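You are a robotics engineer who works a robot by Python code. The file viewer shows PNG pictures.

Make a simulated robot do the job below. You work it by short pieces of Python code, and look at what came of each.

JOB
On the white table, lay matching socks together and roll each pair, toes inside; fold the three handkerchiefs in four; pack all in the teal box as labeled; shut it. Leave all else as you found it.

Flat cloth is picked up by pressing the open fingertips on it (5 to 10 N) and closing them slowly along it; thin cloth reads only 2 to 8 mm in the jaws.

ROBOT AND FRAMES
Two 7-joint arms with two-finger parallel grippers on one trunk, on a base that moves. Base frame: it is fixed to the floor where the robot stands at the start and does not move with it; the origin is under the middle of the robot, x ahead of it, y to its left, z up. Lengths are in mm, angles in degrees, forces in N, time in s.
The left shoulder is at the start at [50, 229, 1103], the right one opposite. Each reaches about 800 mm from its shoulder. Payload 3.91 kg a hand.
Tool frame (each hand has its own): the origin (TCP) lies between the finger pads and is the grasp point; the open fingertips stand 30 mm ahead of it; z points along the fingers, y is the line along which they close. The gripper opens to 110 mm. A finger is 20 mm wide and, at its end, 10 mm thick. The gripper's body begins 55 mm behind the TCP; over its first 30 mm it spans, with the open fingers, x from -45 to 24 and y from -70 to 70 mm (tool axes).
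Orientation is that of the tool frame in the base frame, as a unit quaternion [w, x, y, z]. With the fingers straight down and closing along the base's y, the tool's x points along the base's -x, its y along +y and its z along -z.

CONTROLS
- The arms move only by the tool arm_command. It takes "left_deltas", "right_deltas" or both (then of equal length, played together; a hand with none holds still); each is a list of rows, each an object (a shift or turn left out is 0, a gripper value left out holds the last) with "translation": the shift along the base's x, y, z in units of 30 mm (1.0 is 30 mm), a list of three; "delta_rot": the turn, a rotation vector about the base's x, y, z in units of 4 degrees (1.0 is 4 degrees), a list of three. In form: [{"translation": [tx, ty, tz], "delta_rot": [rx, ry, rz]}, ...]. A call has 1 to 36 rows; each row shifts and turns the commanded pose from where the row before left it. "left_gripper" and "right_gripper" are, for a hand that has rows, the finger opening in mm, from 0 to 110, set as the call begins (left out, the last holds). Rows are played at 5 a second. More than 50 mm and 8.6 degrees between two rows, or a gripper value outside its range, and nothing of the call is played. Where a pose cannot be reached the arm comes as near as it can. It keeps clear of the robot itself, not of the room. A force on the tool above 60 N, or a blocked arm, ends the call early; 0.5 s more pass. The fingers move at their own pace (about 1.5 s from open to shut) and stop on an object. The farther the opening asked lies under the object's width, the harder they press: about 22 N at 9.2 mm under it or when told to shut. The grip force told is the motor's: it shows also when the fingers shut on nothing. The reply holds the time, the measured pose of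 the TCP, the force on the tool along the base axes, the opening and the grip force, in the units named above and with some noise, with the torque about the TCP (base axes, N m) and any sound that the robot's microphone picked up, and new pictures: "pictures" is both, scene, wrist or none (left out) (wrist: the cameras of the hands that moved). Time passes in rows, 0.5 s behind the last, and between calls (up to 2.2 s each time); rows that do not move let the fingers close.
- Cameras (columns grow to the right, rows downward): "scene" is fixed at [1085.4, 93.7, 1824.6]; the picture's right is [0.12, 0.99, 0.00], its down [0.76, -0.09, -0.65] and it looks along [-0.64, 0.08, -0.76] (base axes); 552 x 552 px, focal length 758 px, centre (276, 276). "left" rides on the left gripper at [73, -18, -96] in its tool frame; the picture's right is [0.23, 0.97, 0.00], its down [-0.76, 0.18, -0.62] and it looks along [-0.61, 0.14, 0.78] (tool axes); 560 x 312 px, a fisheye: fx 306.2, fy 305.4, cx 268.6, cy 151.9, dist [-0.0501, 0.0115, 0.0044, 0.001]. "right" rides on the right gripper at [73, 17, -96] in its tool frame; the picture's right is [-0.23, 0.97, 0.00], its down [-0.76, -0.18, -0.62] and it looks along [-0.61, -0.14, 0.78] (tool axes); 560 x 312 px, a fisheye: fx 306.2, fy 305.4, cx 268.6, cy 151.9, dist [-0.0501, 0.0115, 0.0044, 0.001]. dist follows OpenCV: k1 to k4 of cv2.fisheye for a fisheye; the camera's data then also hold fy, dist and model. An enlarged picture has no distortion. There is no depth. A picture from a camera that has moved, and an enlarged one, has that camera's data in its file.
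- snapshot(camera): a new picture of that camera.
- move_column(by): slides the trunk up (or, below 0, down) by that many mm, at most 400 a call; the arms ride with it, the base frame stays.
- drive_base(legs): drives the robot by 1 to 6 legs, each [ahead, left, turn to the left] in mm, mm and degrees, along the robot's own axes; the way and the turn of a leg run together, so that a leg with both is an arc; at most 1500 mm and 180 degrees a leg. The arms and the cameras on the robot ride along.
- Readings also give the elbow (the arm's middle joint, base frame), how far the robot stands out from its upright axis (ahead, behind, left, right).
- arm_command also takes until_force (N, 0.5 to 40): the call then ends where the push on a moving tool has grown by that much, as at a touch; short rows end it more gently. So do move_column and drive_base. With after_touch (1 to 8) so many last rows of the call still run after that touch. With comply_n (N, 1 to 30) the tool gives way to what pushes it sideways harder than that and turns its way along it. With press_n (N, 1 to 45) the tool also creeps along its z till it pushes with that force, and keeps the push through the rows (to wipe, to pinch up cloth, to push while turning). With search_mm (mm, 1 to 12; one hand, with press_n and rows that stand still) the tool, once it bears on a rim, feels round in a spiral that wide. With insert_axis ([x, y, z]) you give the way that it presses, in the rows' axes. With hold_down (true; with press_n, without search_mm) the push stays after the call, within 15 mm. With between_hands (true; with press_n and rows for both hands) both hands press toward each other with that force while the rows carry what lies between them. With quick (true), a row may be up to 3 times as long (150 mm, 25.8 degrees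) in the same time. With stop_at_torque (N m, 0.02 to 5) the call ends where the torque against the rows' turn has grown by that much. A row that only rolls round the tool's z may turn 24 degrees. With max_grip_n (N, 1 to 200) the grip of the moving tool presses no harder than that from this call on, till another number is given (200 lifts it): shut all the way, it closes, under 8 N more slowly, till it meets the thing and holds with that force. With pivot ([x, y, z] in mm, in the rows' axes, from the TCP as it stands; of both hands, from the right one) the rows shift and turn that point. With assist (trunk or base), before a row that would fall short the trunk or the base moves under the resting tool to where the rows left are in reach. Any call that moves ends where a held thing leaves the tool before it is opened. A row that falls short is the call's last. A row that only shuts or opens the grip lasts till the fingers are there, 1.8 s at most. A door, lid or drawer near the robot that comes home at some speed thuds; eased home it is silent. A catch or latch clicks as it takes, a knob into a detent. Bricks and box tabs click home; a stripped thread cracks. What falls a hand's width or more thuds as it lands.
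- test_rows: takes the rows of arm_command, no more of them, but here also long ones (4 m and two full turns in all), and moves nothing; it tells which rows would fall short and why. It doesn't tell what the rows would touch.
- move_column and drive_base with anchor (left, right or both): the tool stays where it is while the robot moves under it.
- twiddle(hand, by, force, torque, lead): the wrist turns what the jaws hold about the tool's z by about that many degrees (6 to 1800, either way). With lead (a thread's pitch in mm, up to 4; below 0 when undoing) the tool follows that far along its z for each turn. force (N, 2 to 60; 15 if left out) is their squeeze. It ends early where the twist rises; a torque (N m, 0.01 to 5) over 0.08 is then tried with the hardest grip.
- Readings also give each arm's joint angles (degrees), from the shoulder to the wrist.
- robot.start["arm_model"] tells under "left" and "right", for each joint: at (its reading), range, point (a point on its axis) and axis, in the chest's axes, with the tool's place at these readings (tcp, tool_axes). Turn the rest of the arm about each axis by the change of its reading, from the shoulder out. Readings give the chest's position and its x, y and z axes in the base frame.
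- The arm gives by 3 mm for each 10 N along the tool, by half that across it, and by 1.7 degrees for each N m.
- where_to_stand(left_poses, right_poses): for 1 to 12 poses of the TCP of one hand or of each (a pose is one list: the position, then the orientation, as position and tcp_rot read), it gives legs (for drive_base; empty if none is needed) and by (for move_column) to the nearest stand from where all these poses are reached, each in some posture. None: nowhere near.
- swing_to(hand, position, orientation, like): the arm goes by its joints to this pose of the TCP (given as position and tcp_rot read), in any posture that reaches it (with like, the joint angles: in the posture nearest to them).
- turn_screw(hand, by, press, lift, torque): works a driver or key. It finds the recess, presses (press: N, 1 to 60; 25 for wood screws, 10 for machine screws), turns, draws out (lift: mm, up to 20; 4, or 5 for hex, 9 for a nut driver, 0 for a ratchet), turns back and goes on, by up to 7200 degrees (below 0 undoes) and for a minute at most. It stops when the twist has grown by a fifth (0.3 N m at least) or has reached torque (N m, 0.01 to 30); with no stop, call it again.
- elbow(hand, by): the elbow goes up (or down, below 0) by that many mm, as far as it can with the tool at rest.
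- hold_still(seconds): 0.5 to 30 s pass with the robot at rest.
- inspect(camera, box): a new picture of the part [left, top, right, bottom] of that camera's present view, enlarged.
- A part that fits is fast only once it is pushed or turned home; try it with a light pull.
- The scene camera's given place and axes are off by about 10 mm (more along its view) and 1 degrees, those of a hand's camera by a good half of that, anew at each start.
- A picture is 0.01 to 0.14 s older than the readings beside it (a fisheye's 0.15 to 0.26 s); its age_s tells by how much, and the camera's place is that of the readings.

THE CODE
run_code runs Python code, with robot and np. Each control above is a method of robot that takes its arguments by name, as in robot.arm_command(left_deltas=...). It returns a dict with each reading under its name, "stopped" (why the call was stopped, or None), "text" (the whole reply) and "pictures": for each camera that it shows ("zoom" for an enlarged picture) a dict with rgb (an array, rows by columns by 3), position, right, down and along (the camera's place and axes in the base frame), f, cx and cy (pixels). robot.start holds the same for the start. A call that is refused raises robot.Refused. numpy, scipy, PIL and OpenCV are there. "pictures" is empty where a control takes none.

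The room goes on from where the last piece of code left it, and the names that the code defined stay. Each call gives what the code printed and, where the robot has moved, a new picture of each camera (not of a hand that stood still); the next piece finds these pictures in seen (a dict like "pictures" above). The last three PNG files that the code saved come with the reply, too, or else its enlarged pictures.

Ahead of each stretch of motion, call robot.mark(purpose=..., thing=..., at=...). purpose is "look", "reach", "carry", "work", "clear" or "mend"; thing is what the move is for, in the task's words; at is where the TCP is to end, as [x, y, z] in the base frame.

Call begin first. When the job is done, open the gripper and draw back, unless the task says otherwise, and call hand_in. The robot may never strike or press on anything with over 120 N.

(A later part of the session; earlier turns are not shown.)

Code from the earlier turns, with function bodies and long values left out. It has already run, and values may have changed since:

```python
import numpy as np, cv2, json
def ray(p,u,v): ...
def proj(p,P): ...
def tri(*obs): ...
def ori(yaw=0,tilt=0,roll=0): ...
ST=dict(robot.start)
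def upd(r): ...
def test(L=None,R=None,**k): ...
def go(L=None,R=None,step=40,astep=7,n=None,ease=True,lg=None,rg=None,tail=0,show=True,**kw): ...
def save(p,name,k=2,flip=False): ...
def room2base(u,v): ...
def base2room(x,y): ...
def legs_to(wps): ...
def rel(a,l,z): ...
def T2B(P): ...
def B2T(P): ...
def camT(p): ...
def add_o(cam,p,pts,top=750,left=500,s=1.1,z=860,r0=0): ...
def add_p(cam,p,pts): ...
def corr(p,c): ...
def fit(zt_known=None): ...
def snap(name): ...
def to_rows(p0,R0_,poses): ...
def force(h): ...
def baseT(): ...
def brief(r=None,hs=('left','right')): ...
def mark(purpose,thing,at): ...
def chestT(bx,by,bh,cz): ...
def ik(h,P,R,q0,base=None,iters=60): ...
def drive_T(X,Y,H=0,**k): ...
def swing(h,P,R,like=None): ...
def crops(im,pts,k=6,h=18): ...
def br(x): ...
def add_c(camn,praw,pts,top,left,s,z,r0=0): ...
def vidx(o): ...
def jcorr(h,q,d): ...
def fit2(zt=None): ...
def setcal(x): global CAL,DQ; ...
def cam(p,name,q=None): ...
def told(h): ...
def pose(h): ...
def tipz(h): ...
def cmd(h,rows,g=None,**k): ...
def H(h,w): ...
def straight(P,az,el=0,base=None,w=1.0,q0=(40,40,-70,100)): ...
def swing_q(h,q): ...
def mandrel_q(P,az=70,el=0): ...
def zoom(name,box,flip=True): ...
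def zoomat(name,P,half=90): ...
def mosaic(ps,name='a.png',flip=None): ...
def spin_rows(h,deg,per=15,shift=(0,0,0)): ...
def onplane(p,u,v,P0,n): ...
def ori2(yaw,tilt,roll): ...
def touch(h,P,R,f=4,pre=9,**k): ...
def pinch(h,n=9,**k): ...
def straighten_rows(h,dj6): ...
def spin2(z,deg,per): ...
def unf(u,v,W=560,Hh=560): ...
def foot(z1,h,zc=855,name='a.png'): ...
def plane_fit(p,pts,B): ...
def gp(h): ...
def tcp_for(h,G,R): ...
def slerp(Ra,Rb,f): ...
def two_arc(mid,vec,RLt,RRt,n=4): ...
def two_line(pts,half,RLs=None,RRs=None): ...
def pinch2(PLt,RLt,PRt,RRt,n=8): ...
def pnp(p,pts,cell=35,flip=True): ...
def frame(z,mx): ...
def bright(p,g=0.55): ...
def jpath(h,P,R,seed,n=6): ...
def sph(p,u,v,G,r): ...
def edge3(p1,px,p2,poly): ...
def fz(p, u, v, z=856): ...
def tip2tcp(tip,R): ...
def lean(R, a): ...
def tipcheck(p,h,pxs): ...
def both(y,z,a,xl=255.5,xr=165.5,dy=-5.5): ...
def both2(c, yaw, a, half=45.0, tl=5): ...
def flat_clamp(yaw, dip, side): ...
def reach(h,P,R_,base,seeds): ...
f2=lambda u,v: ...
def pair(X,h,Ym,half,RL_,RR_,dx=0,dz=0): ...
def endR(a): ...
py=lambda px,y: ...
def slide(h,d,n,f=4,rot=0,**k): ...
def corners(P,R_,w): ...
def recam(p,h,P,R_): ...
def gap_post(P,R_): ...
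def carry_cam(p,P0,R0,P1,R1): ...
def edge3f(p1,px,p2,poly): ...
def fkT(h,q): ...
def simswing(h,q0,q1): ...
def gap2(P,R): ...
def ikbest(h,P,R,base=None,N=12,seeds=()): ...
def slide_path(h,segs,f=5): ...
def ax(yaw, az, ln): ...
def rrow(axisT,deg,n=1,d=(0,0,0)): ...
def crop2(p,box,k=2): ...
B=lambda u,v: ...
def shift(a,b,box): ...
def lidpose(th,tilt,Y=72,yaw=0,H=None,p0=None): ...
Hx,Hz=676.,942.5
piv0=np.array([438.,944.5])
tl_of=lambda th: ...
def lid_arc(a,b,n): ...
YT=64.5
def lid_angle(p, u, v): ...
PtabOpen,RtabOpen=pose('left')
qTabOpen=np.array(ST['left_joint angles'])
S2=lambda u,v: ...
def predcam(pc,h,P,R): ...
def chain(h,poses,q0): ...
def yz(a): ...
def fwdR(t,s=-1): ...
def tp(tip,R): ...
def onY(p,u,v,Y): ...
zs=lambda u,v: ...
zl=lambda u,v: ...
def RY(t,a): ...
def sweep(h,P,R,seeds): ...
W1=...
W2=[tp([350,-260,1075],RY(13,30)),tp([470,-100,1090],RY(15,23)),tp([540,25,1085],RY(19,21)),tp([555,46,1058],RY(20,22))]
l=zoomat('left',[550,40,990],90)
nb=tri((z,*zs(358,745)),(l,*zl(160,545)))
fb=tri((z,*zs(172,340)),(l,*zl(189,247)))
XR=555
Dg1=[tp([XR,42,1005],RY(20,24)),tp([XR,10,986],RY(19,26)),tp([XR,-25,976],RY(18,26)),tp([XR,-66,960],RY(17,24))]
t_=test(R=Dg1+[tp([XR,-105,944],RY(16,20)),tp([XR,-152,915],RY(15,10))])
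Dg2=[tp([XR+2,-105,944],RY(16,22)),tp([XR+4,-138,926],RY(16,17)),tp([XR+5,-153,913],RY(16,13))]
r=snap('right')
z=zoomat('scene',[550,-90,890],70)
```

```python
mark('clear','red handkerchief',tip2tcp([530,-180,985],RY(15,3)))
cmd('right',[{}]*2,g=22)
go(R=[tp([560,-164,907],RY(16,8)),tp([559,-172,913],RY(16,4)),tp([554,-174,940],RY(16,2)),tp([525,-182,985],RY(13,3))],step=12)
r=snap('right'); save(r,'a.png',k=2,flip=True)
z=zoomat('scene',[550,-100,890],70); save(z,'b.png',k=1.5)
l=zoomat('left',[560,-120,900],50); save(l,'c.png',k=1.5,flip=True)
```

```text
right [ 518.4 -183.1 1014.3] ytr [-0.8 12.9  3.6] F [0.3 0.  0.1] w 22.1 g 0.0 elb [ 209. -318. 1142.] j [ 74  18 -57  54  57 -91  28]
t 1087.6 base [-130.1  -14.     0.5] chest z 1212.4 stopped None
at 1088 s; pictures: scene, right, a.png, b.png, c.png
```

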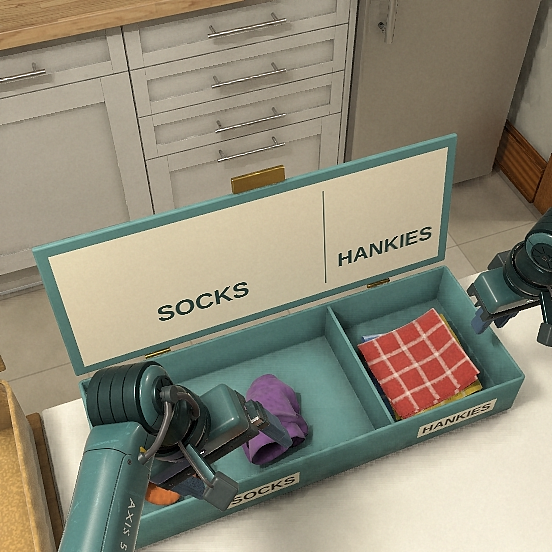

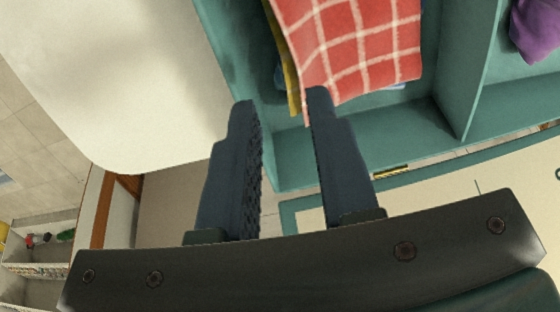

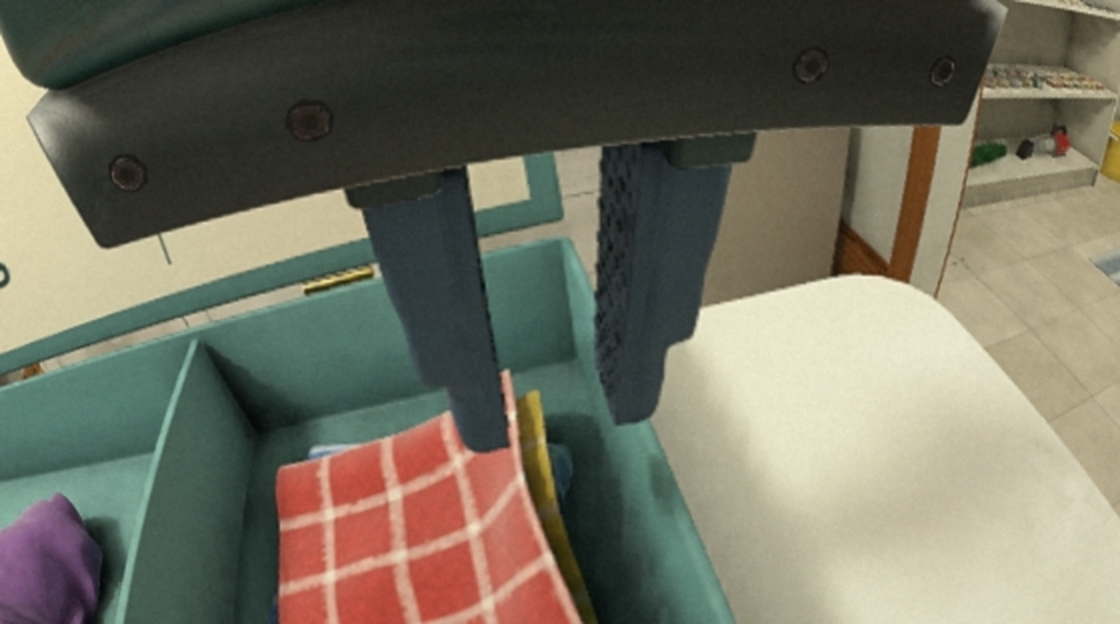

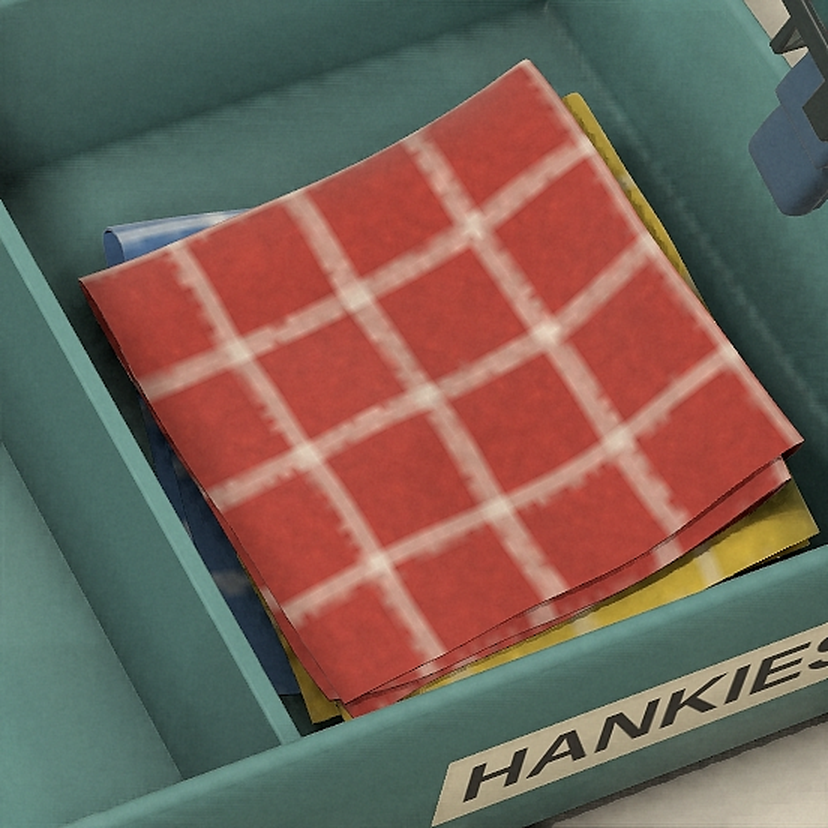

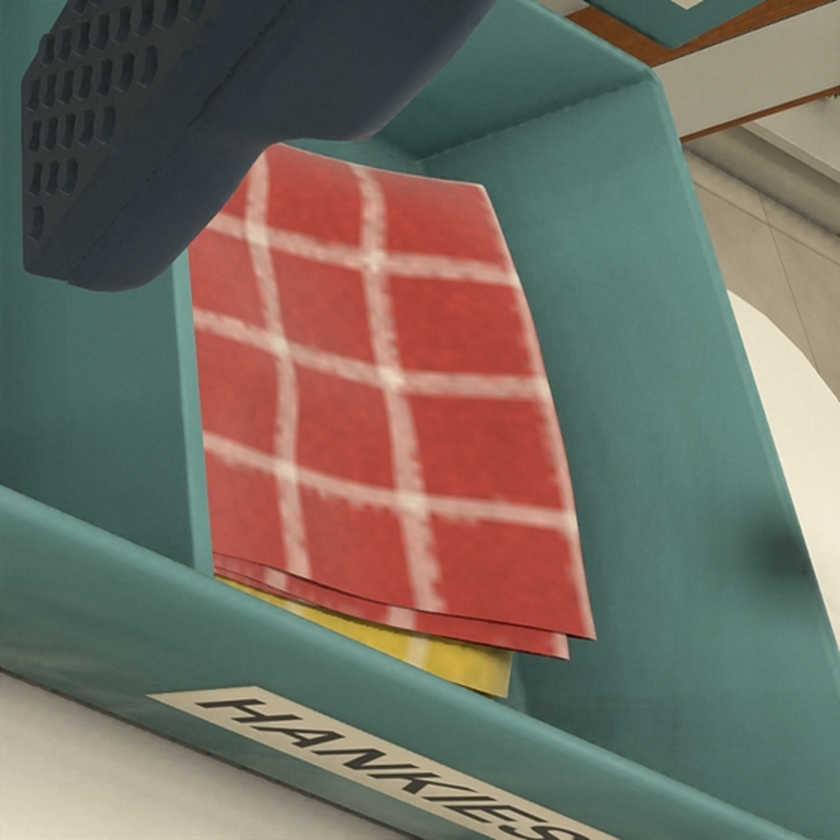

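```python
print('red far right',tri((z,*zs(527,60)),(l,*zl(485,186)),(r,*f2(507,371))))
print('red near right',tri((z,*zs(803,440)),(l,*zl(597,638))))
print('red far left',tri((z,*zs(80,280)),(r,*f2(278,467))))
print('rim back right',tri((l,*zl(655,68)),(r,*f2(570,237))))
print('mid',tri((z,*zs(428,397)),(l,*zl(283,350)),(r,*f2(402,555))))
zt=zoomat('scene',[720,65,1170],40); save(zt,'a.png',k=1.5)
zsock=zoomat('left',[550,190,890],130); save(zsock,'b.png',k=1.5,flip=True)
print(Hx,Hz,piv0,YT,PtabOpen,qTabOpen)
```

```text
red far right (array([ 623.8, -168.1,  915.7]), [2.1, 5.3, 4.4])
red near right (array([ 498.7, -168.7,  919.9]), [3.0, 3.0])
red far left (array([623.2, -43.4, 880.4]), [0.4, 0.4])
rim back right (array([ 672.3, -211.8,  947.1]), [5.6, 5.6])
mid (array([ 557.6, -109. ,  888.3]), [3.3, 4.5, 2.9])
676.0 942.5 [438.  944.5] 64.5 [ 691.5   66.4 1178.6] [  93.2   -7.2 -122.1   19.2 -157.3   23.3  -79.6]
at 1088 s; pictures: a.png, b.png
```

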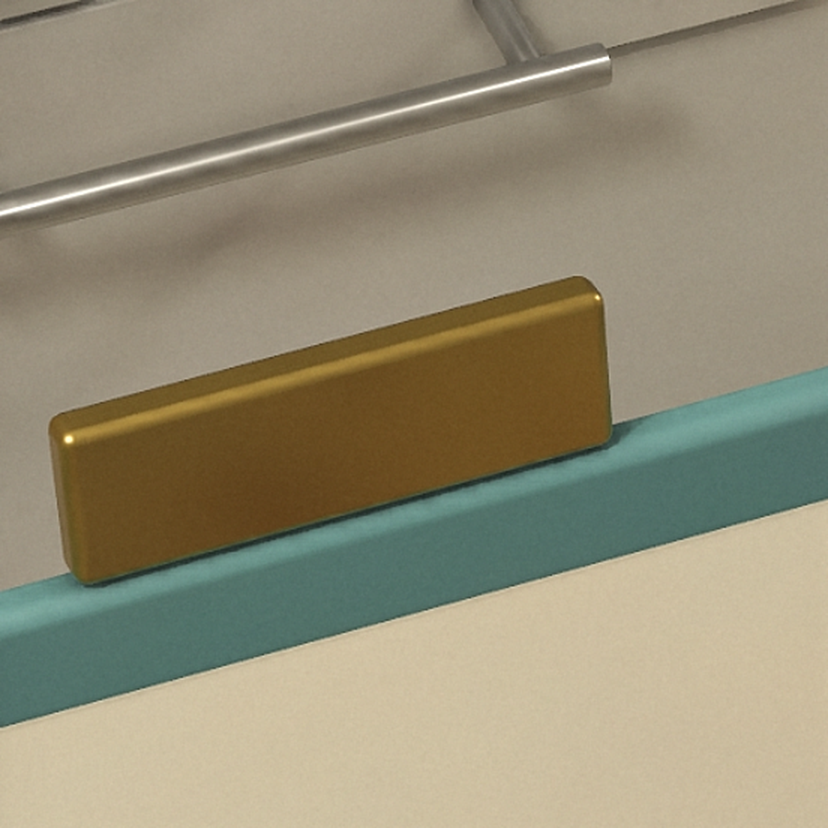

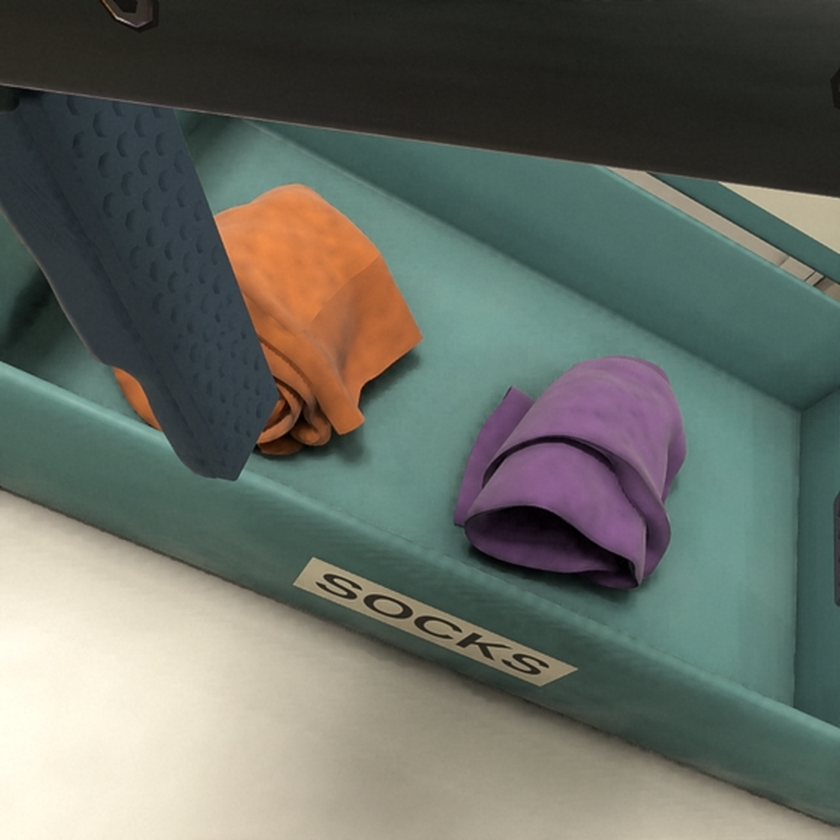

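```python
WL=[([520,150,1125],lean(ori(0,40),-12)),([600,80,1172],ori(0,75)),([665,66,1180],ori(0,87))]
WR=[([440,-260,1035],RY(10,5)),([300,-330,1050],RY(10,8))]
test(L=WL,R=WR)
for X,yw in [(695,0),(698,0),(701,0),(704,0),(701,-4),(704,-4),(707,-7)]:
    print(X,yw,end=' '); test(L=WL+[([X,66,1176],ori(yw,87))])
```

```text
16 rows: every row is in reach
695 0 17 rows: every row is in reach
698 0 17 rows: left hand would fall short: row 17 (row 17: the arm is stretched; short by 4.0 mm and 0.0 degrees; no clear posture reaches the last pose from here; it does with the base 100.0 mm ahead and 0.0 to the left; with assist the robot looks for a place from which the rows are in reach)
701 0 17 rows: left hand would fall short: row 17 (row 17: the arm is stretched; short by 7.0 mm and 0.0 degrees; no clear posture reaches the last pose from here; it does with the base 100.0 mm ahead and 0.0 to the left; with assist the robot looks for a place from which the rows are in reach)
704 0 17 rows: left hand would fall short: row 17 (row 17: the arm is stretched; short by 10.0 mm and 0.0 degrees; no clear posture reaches the last pose from here; it does with the base 100.0 mm ahead and 0.0 to the left; with assist the robot looks for a place from which the rows are in reach)
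701 -4 17 rows: left hand would fall short: row 17 (row 17: the arm is stretched; short by 4.0 mm and 0.0 degrees; no clear posture reaches the last pose from here; it does with the base 100.0 mm ahead and 0.0 to the left; with assist the robot looks for a place from which the rows are in reach)
704 -4 17 rows: left hand would fall short: row 17 (row 17: the arm is stretched; short by 7.0 mm and 1.0 degrees; no clear posture reaches the last pose from here; it does with the base 100.0 mm ahead and 0.0 to the left; with assist the robot looks for a place from which the rows are in reach)
707 -7 17 rows: left hand would fall short: row 17 (row 17: the arm is stretched; short by 9.0 mm and 1.0 degrees; no clear posture reaches the last pose from here; it does with the base 100.0 mm ahead and 0.0 to the left; with assist the robot looks for a place from which the rows are in reach)
at 1088 s; pictures: scene
```

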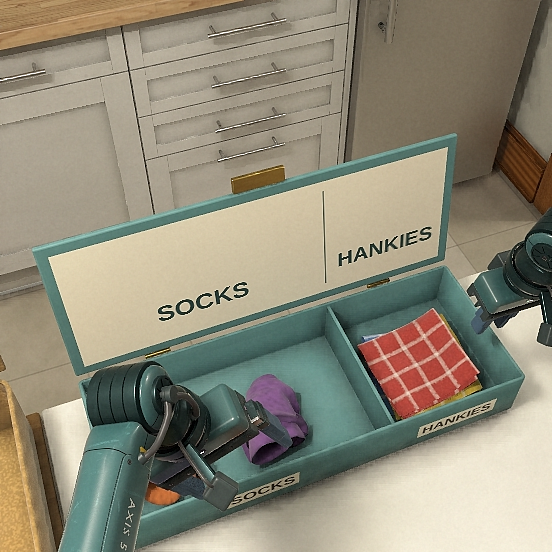

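```python
mark('reach','tab of the teal box lid',[707,65,1176])
rr=upd(robot.drive_base(legs=[[-3.5,0,-5.3]])); brief(); print(rr['text'][:600])
```

```text
left [ 440.6  160.5 1076.8] ytr [ -5.2   1.1 -26.5] F [ 0.4  0.4 -0.1] w 100.2 g 0.0 elb [ 184.  388. 1228.] j [  94   44  -90   72  -66   81 -154]
right [ 497.  -242.8 1014.3] ytr [-6.  12.9  3.5] F [ 0.1 -0.2  0.2] w 22.1 g 0.0 elb [ 175. -348. 1142.] j [ 74  17 -57  54  57 -91  28]
t 1088.8 base [-136.8  -13.5   -5. ] chest z 1212.1 stopped None
time_s: 1088.8
left_position: [677.6, 159.3, 1076.2]
left_tcp_rot: [-0.222, 0.973, 0.063, -0.023]
left_ft_force: [-0.3, -0.5, -0.1]
left_wrist_torque: [0.08, -0.04, -0.01]
left_width: 100.2
left_grasp_force: 0.0
left_joint angles: [93.7, 43.5, -89.7, 71.9, -65.7, 81.1, -154.1]
left_elbow: [980.0, -4.0, 1227.9]
right_position: [530.0, 532.2, 1014.0]
right_tcp_rot: [0.033, 0.991, 0.076, -0.103]
right_ft_force: [-0.2, 0.2, 0.2]
right_wrist_torque: [-0.02, -0.04, -0.02]
right_width: 22.1
right_grasp_force: 0.0
right_joint angles: [74.5, 17.4, -56.7, 53.8, 57.3, -90.8, 28.4]
right_elbow: [813.2, 71
at 1089 s; pictures: scene, right, left
```

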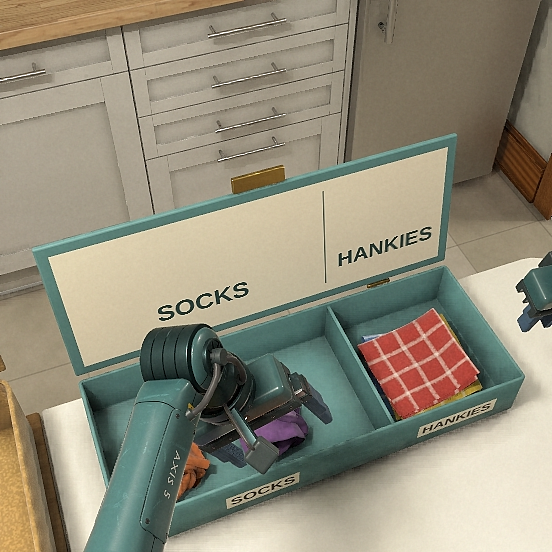

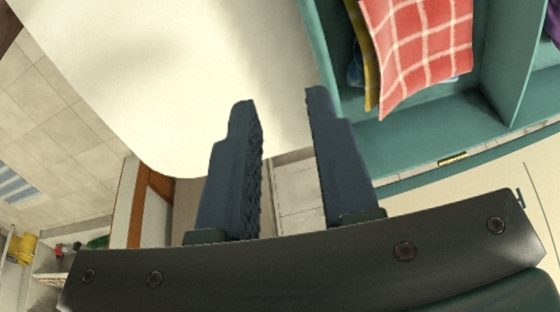

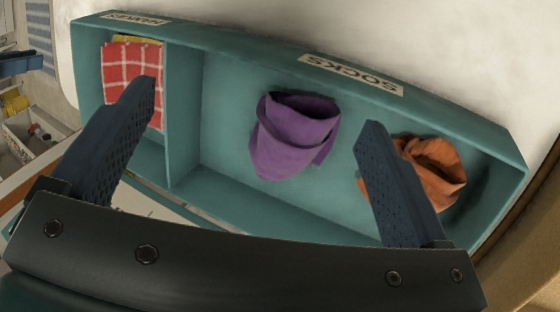

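```python
WL=[([520,120,1125],lean(ori(-2,40),-12)),([600,75,1172],ori(0,75)),([668,65,1178],ori(0,87))]
WR=[([420,-290,1040],RY(10,5)),([280,-330,1060],RY(10,8))]
for X in (705,709,712):
    print(X,end=' '); test(L=WL+[([X,65,1176],ori(0,87))])
t_=test(L=WL,R=WR)
if 'every row' in t_['text']:
    go(L=WL,R=WR,lg=92,rg=60)
    l=snap('left'); save(l,'a.png',k=2,flip=True); lt1=l
    zt=zoomat('scene',[705,65,1175],46); save(zt,'b.png',k=1.5)
```

```text
705 17 rows: every row is in reach
709 17 rows: every row is in reach
712 18 rows: every row is in reach
16 rows: every row is in reach
left [ 668.3   67.9 1175. ] ytr [-2.7 85.7  3.6] F [-1.5  2.6 -0.8] w 93.0 g 0.1 elb [ 236.  222. 1265.] j [ 102   10 -125   51 -164   39  -69]
right [ 280.3 -328.8 1060.6] ytr [-1.6 10.3  8.1] F [ 0.5 -0.3  0.1] w 60.1 g 0.1 elb [  23. -514. 1124.] j [  55   58  -40  113   80 -102   40]
t 1092.6 base [-136.8  -13.5   -5. ] chest z 1212.1 stopped None
at 1093 s; pictures: scene, right, left, a.png, b.png
```

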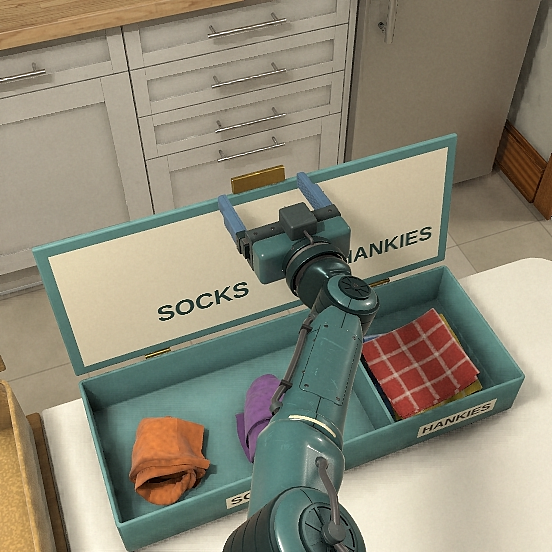

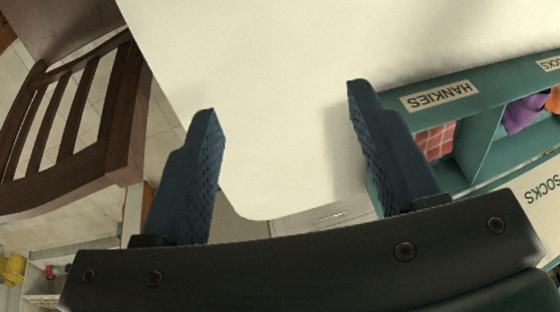

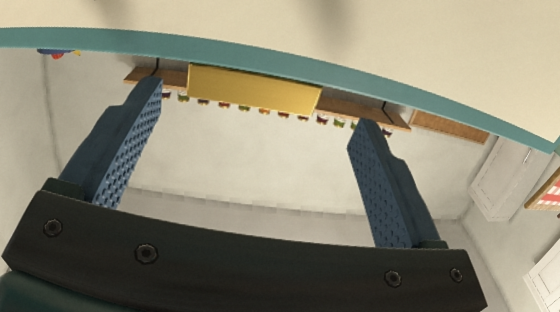

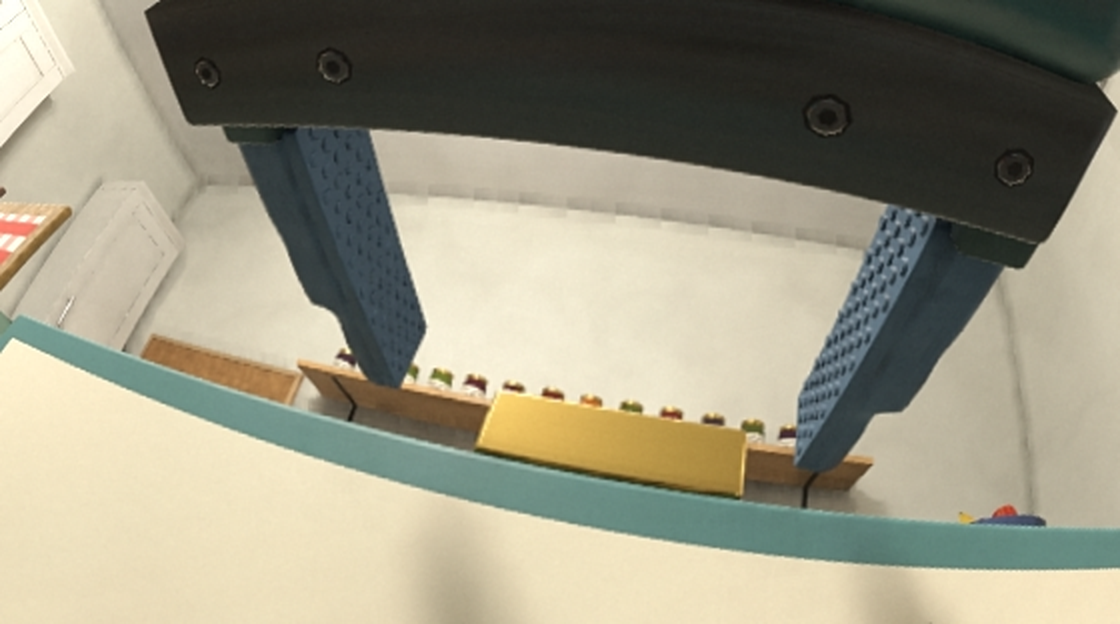

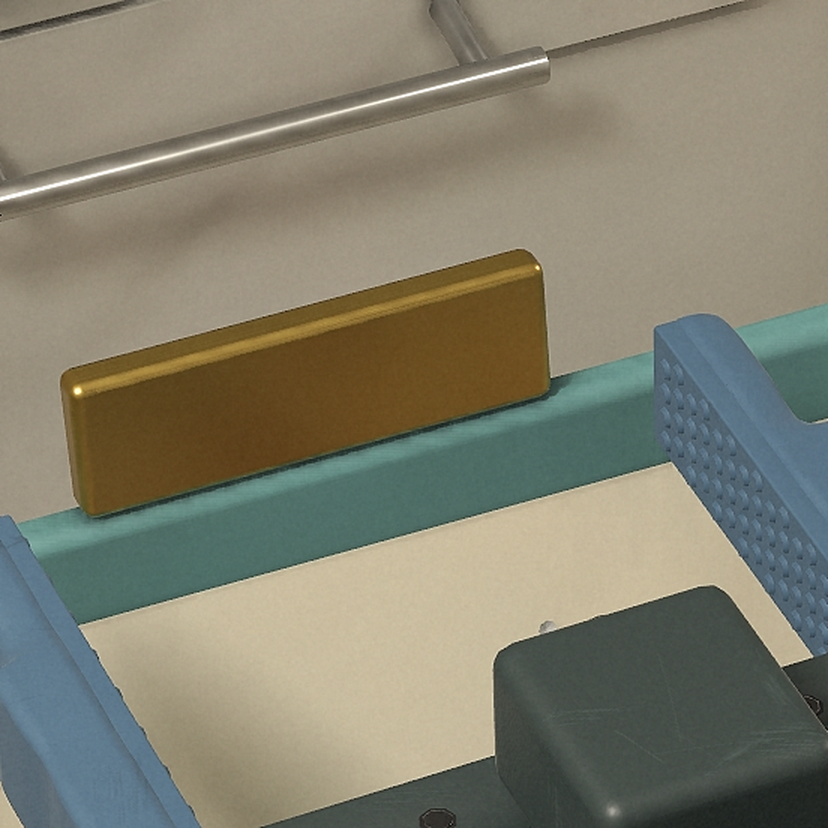

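```python
zlft=cam(zoom('left',[175,10,335,170]),'left'); save(zlft,'a.png',k=1.5,flip=True)
def onX(p,u,v,X):
    o,d=ray(p,u,v); return (o+d*(X-o[0])/d[0])
for X in (718,724,730):
    c=[onX(l,*f2(*uv),X+dx) for uv,dx in [((497,392),5),((747,430),5),((476,448),0),((744,495),0)]]
    print(X,np.round(c,1).tolist(),round(c[0][1]-c[1][1],1),round(c[2][1]-c[3][1],1))
print('TL',tri((l,*f2(497,392)),(zt,*zs(72,392))),'TR',tri((l,*f2(747,430)),(zt,*zs(542,266))))
print('BL',tri((l,*f2(476,448)),(zt,*zs(88,517))),'BR',tri((l,*f2(744,495)),(zt,*zs(550,392))))
P,R=pose('left')
print('finger top corner',tri((l,*f2(797,403)),(zt,*zs(654,328))),P+R.apply([-10,-46.5,30]))
```

```text
718 [[723.0, 100.9, 1181.9], [723.0, 28.5, 1184.6], [718.0, 99.9, 1161.7], [718.0, 27.8, 1163.3]] 72.4 72.1
724 [[729.0, 102.7, 1184.7], [729.0, 27.5, 1187.5], [724.0, 101.8, 1163.8], [724.0, 26.8, 1165.4]] 75.2 75.0
730 [[735.0, 104.6, 1187.5], [735.0, 26.6, 1190.4], [730.0, 103.7, 1165.9], [730.0, 25.8, 1167.6]] 78.0 77.9
TL (array([ 723.7,  105.1, 1180.7]), [4.2, 4.2]) TR (array([ 720.7,   34.4, 1181.9]), [5.6, 5.6])
BL (array([ 720. ,  104.8, 1160.8]), [4.5, 4.5]) BR (array([ 717.1,   34. , 1161.4]), [6.1, 6.1])
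finger top corner (array([ 701.9,   25.2, 1182.5]), [5.6, 5.6]) [ 699.7   21.8 1182.5]
at 1093 s; pictures: a.png
```

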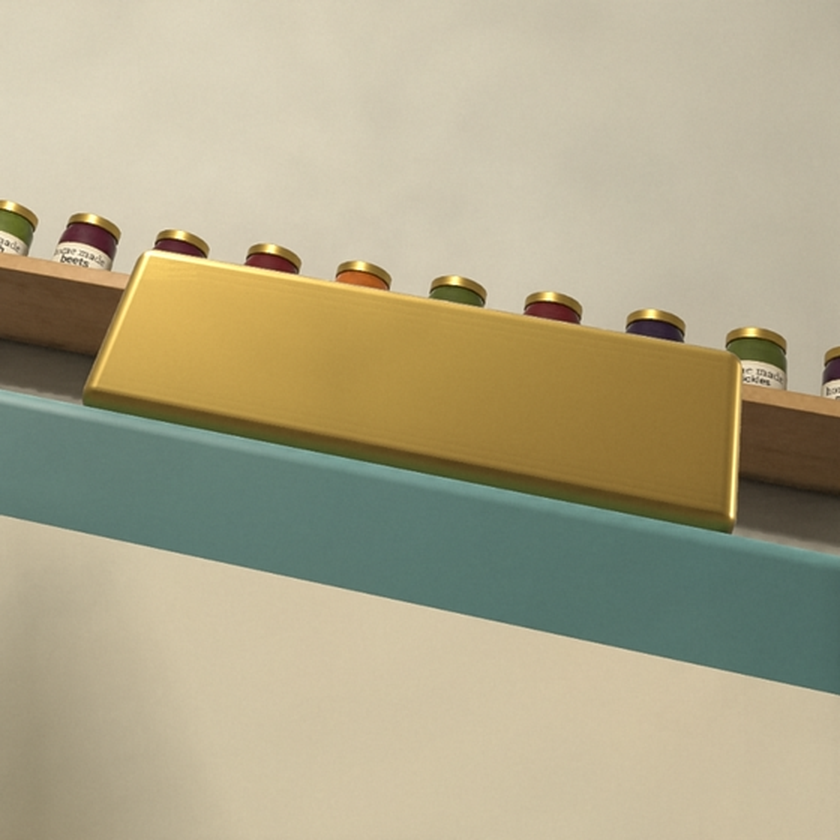

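```python
for th in (100,100.5,101): print(th,lidpose(th,tl_of(th),YT)[0].round(1))
Pg,Rg=lidpose(100.7,87,YT)
test(L=[(Pg,Rg)]+lid_arc(100.7,0,30))
go(L=[(Pg,Rg)],step=8,lg=88,until_force=6)
l=snap('left'); save(l,'a.png',k=2,flip=True)
zt=zoomat('scene',[715,65,1175],46); save(zt,'b.png',k=1.5)
```

```text
100 [ 697.3   64.5 1177.7]
100.5 [ 699.4   64.5 1177.3]
101 [ 701.4   64.5 1176.9]
14 rows: every row is in reach
left [ 699.9   65.7 1176.8] ytr [ 7.4 87.1 -7.5] F [-1.5  2.4 -0.6] w 87.1 g 0.0 elb [ 239.  184. 1236.] j [  96    3 -124   32 -163   29  -71]
t 1094.3 base [-136.8  -13.5   -5. ] chest z 1212.1 stopped None
at 1094 s; pictures: scene, left, a.png, b.png
```

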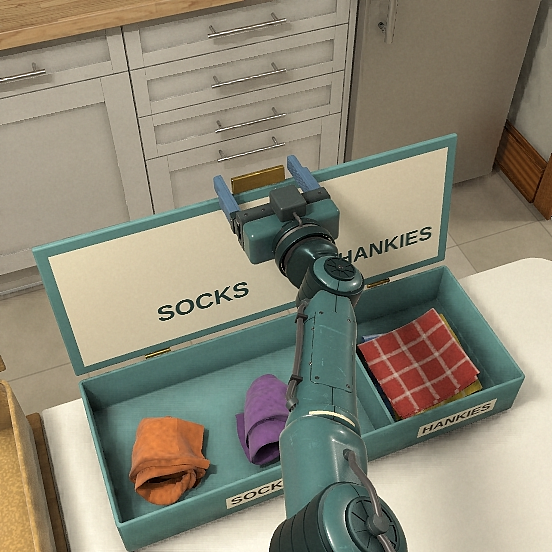

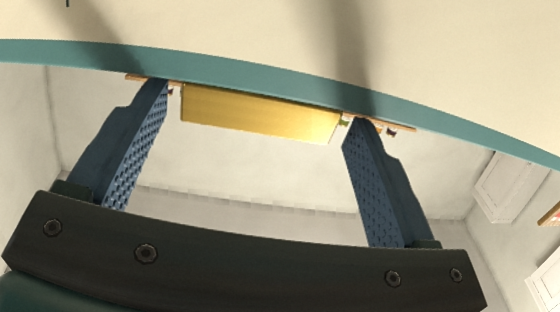

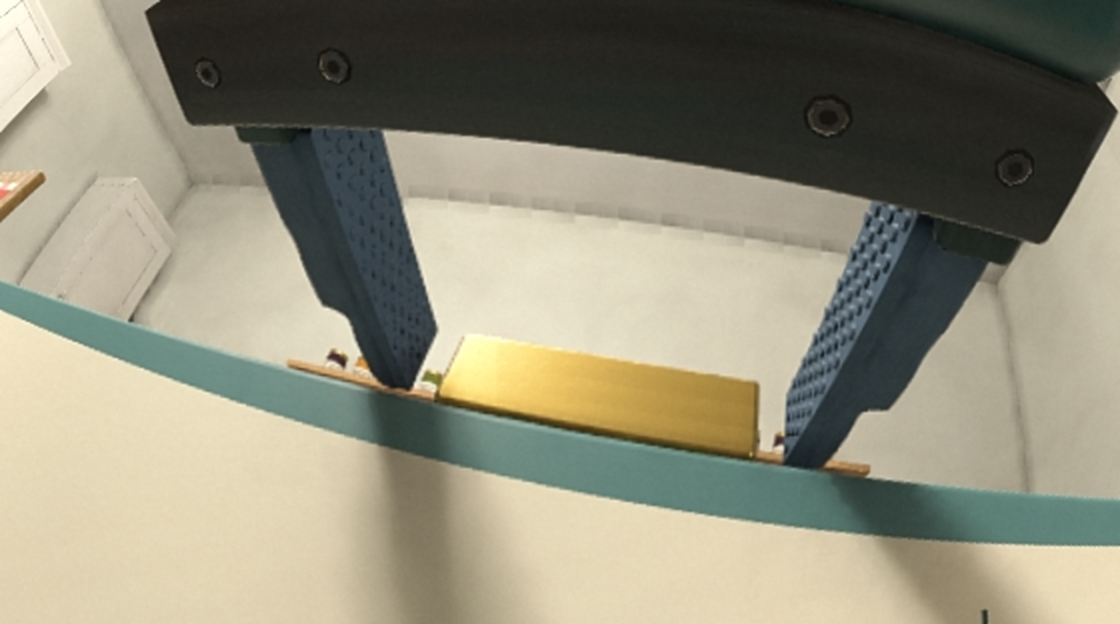

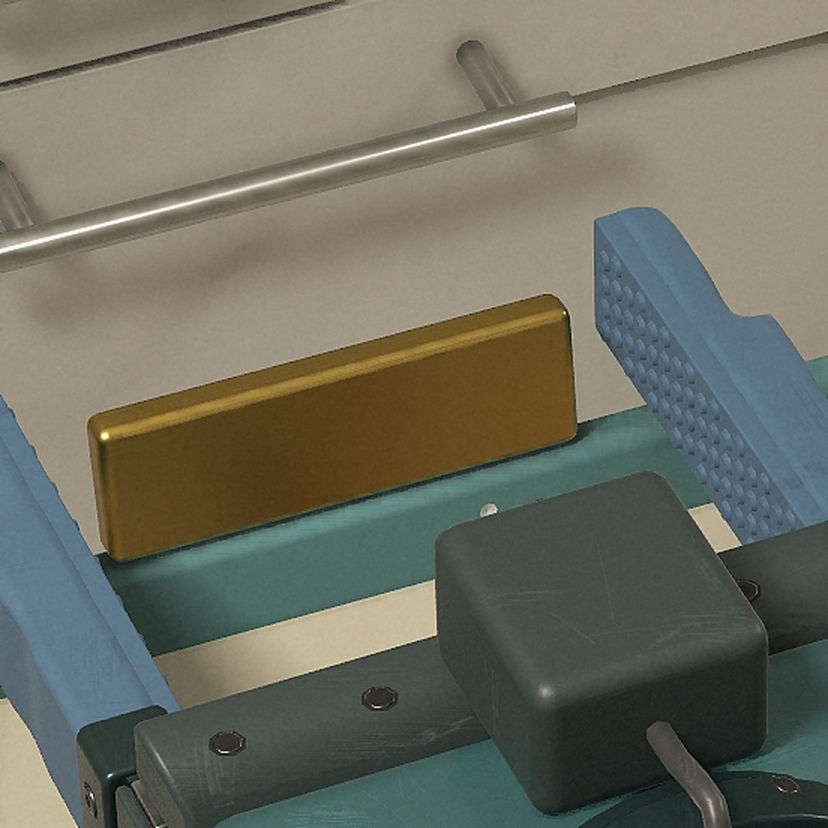

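```python
P,R=pose('left')
for nm,a,b in [('TL',(497,392),(464,335)),('TR',(747,430),(758,382)),('BL',(476,448),(437,398)),('BR',(744,495),(755,457))]:
    X,e=tri((lt1,*f2(*a)),(l,*f2(*b))); print(nm,X,e,'tool',R.inv().apply(X-P).round(1))
for X in (714,717,720):
    c=[onX(l,*f2(*uv),X+dx) for uv,dx in [((464,335),4.5),((758,382),4.5),((437,398),0),((755,457),0)]]
    print(X,[R.inv().apply(v-P).round(1).tolist() for v in c],round(c[0][1]-c[1][1],1),round(c[2][1]-c[3][1],1))
for sy in (-1,1):
    print([((np.array([559,311])-proj(l,P+R.apply([sx,sy*43.5,30])))*2).round() for sx in (-10,10)])
```

```text
TL [ 719.8  100.1 1180.3] [0.2, 0.2] tool [-4.7 34.4 19.6]
TR [ 719.5   29.7 1182.9] [0.7, 0.7] tool [ -6.8 -36.1  19.3]
BL [ 720.3  100.7 1162.6] [0.0, 0.0] tool [12.9 35.1 21. ]
BR [ 718.5   28.5 1163.6] [0.8, 0.8] tool [ 12.5 -37.1  19.3]
714 [[-3.7, 34.0, 18.4], [-6.3, -35.2, 18.3], [16.2, 32.5, 14.9], [14.7, -35.5, 14.9]] 69.2 68.0
717 [[-5.6, 35.2, 21.3], [-8.3, -35.8, 21.3], [14.7, 33.7, 17.8], [13.1, -36.1, 17.8]] 70.9 69.8
720 [[-7.6, 36.4, 24.2], [-10.3, -36.3, 24.2], [13.2, 34.9, 20.7], [11.6, -36.7, 20.8]] 72.7 71.6
[array([779., 400.]), array([774., 472.])]
[array([445., 336.]), array([417., 399.])]
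at 1094 s; pictures: none, as the robot has not moved
```

```python
cmd('left',[{}]*5,g=0,max_grip_n=16); brief(hs=('left',)); Fa=force('left').copy()
mark('work','teal box lid, shut',lidpose(0,62,YT)[0])
if 60<ST['left_width']<75:
    go(L=lid_arc(100.7,80,6),n=8)
    l=snap('left'); save(l,'a.png',k=2,flip=True)
```

```text
left [ 699.9   64.5 1176.6] ytr [ 3.  87.2 -3.1] F [-2.8  1.4 -0.9] w 69.9 g 12.7 elb [ 239.  183. 1235.] j [  96    3 -125   31 -163   28  -71]
t 1096.1 base [-136.8  -13.5   -5. ] chest z 1212.1 stopped None
left [ 615.6   64.5 1180.8] ytr [ 3.9 81.1 -3.4] F [-0.5  4.4 -3.5] w 69.9 g 13.0 elb [ 223.  262. 1300.] j [ 109   18 -124   72 -158   49  -72]
t 1098.0 base [-136.8  -13.5   -5. ] chest z 1212.4 stopped None
at 1098 s; pictures: scene, left, a.png
```

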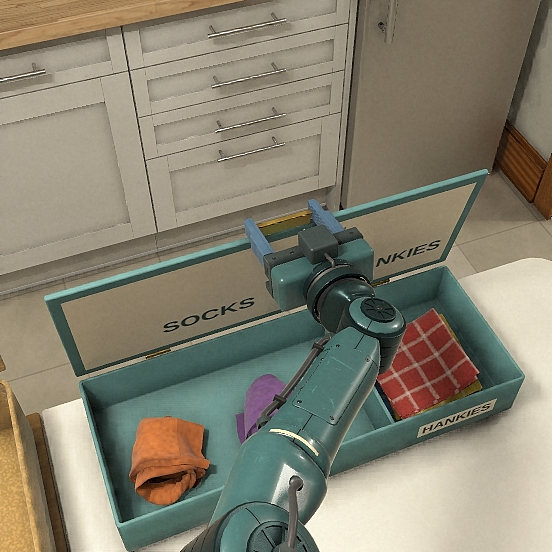

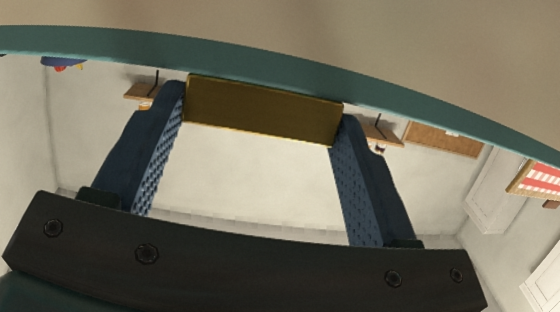

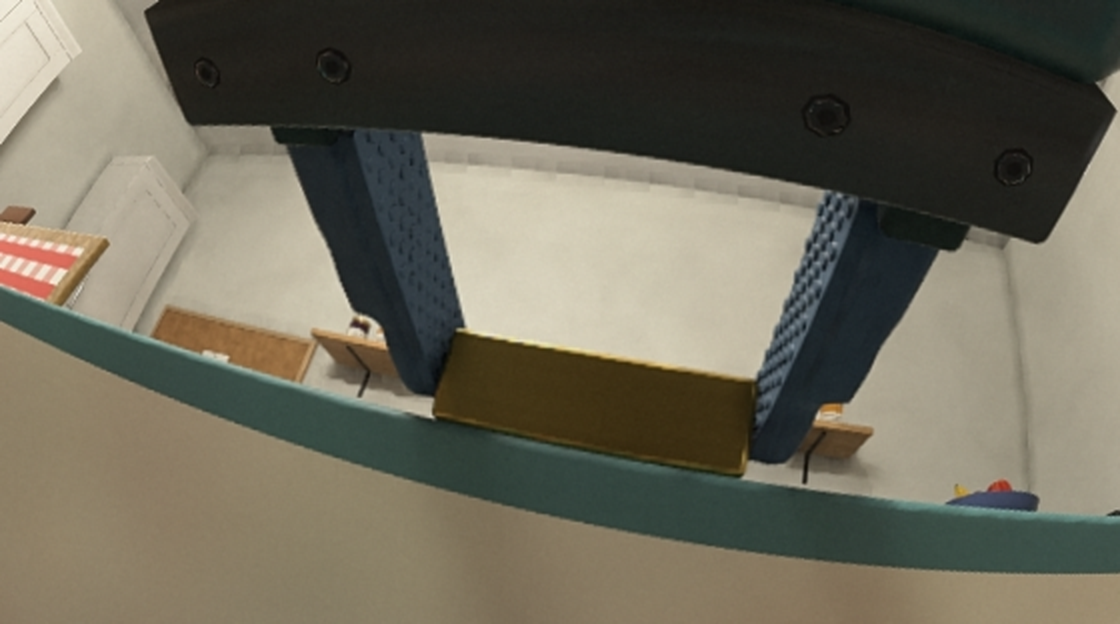

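```python
def tabtool(p,a,b):
    P,R=pose('left'); out=[]
    for uv,y in ((a,35),(b,-35)):
        o,d=ray(p,*f2(*uv)); o=R.inv().apply(o-P); d=R.inv().apply(d); out.append((o,d))
    # same depth along both rays, 70 apart
    best=min(((abs(np.linalg.norm((out[0][0]+out[0][1]*(zz-out[0][0][2])/out[0][1][2])-(out[1][0]+out[1][1]*(zz-out[1][0][2])/out[1][1][2]))-70),zz) for zz in np.arange(-10,60,.25)))[1]
    return [(o+d*(best-o[2])/d[2]).round(1) for o,d in out]
print(tabtool(l,(458,328),(753,380)),tabtool(l,(433,416),(745,474)))
A=[(P_+[0,0.7,0],R_) for P_,R_ in lid_arc(80,48,8)]
go(L=A,n=10)
l=snap('left'); save(l,'a.png',k=2,flip=True)
```

```text
[array([-5.1, 36. , 18. ]), array([ -6.4, -34.1,  18. ])] [array([17.1, 34.7, 22.2]), array([ 15.3, -35.3,  22.2])]
left [ 497.5   65.5 1128.4] ytr [-0.2 72.8 -0. ] F [-0.7  8.3 -2.8] w 70.1 g 13.9 elb [ 205.  309. 1318.] j [ 114   26 -126  103 -156   65  -68]
t 1100.3 base [-136.8  -13.5   -5. ] chest z 1212.8 stopped None
at 1100 s; pictures: scene, left, a.png
```

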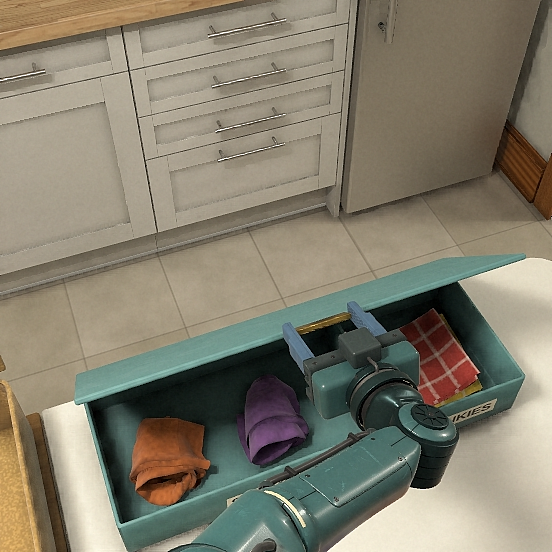

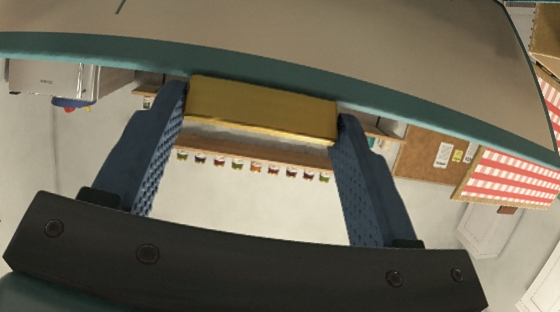

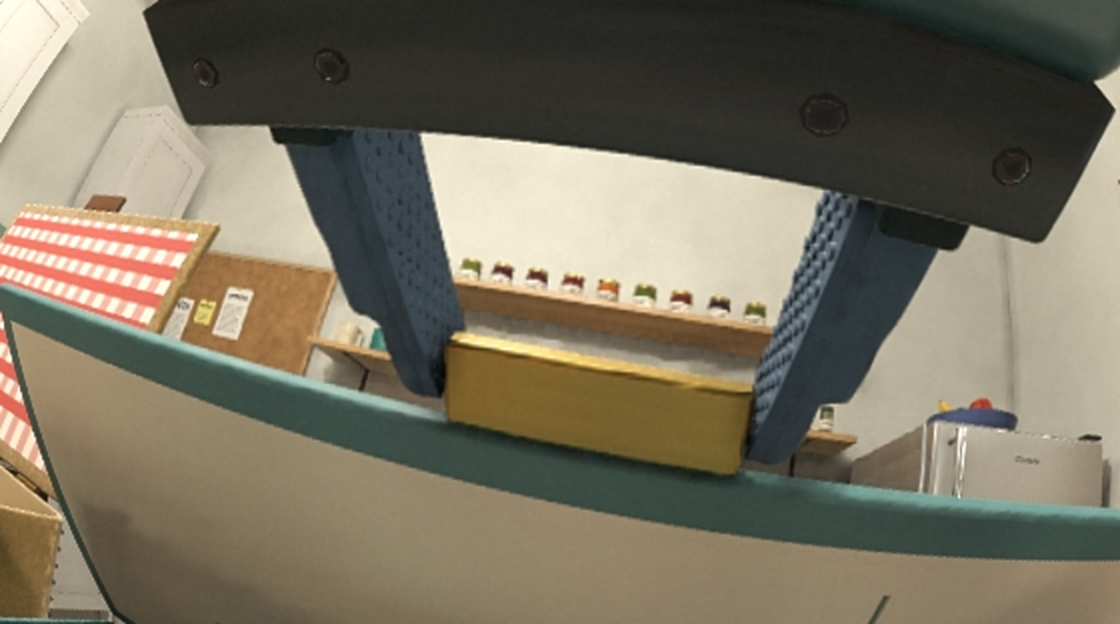

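```python
A=[(P_+[0,1.8+1.0*i/9,0],R_) for i,(P_,R_) in enumerate(lid_arc(48,10,10))]
go(L=A,n=12)
l=snap('left'); save(l,'a.png',k=2,flip=True)
```

```text
left [421.   65.6 994.9] ytr [-0.2 63.7  0.1] F [-1.6  7.3 -2.5] w 69.9 g 13.7 elb [ 223.  302. 1260.] j [ 102   25 -131  112 -162   74  -57]
t 1103.4 base [-136.8  -13.5   -5. ] chest z 1211.9 stopped None
at 1103 s; pictures: scene, left, a.png
```

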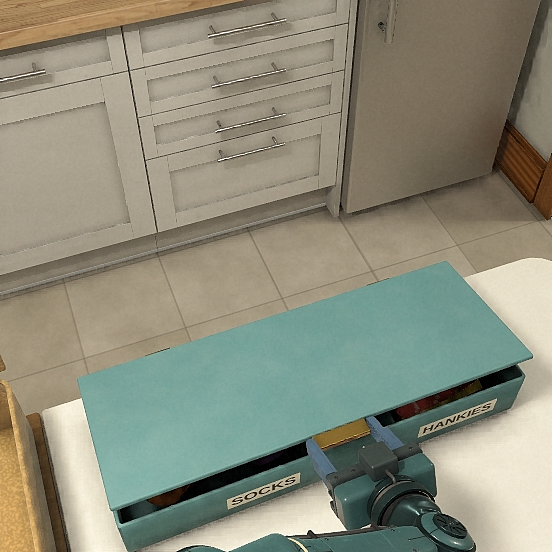

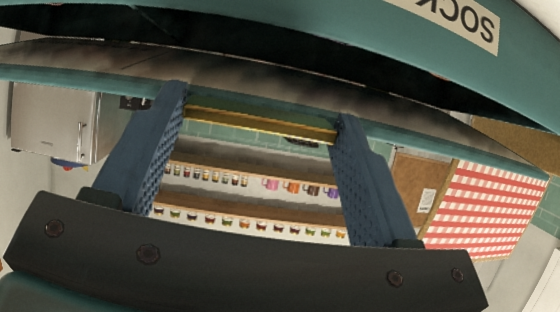

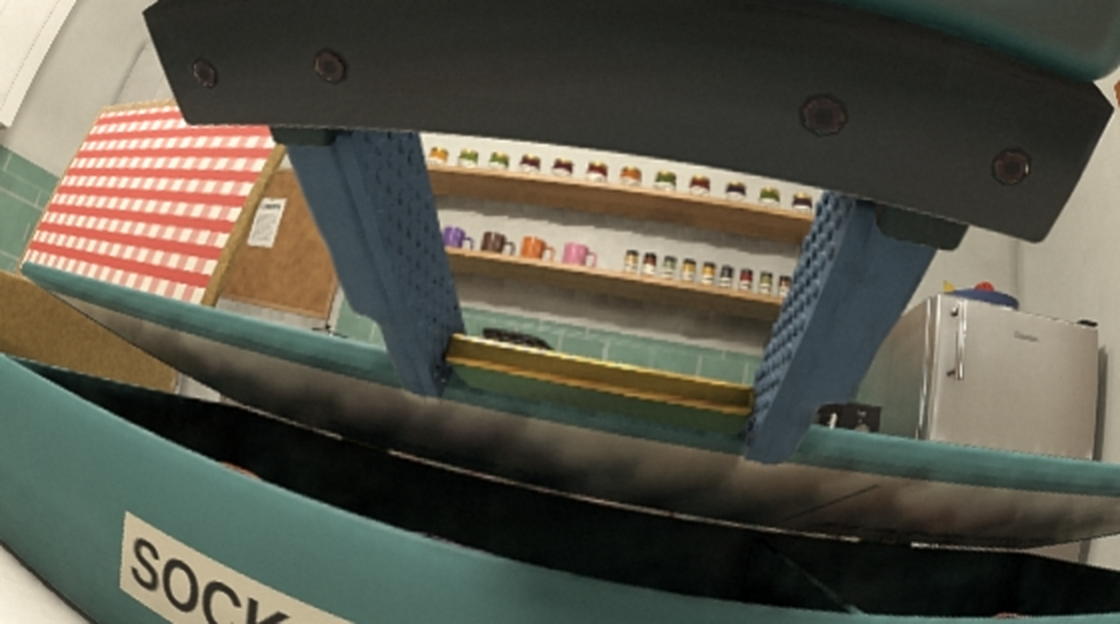

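```python
A=[(P_+[0,3.2,0],R_) for P_,R_ in lid_arc(10,-1.2,8)]
rr=go(L=A,n=12,until_force=5)
print(rr['text'][-400:])
l=snap('left'); save(l,'a.png',k=2,flip=True)
```

```text
left [418.   65.6 954.3] ytr [-0.6 62.2  0.4] F [-1.6  2.7 -1.2] w 69.9 g 13.8 elb [ 230.  284. 1248.] j [ 100   21 -136  109 -164   72  -52]
t 1106.5 base [-136.8  -13.5   -5. ] chest z 1209.5 stopped stopped in row 12 (left hand): the force on the tool changed by as much as was asked; the commanded pose now lies on the row's line, as far along as the tool got
-431.0, 72.0]
robot x, y, heading: [1196.1, 462.2, -171.2]
stands out: [580.0, 300.0, 400.0, 560.0]
chest position: [1198.6, 463.3, 1209.5]
chest axes: [[-0.9881, -0.154, 0.0001], [0.154, -0.9881, 0.0], [0.0001, 0.0, 1.0]]
stops so far: 2
stopped in row 12 (left hand): the force on the tool changed by as much as was asked; the commanded pose now lies on the row's line, as far along as the tool got
at 1107 s; pictures: scene, left, a.png
```

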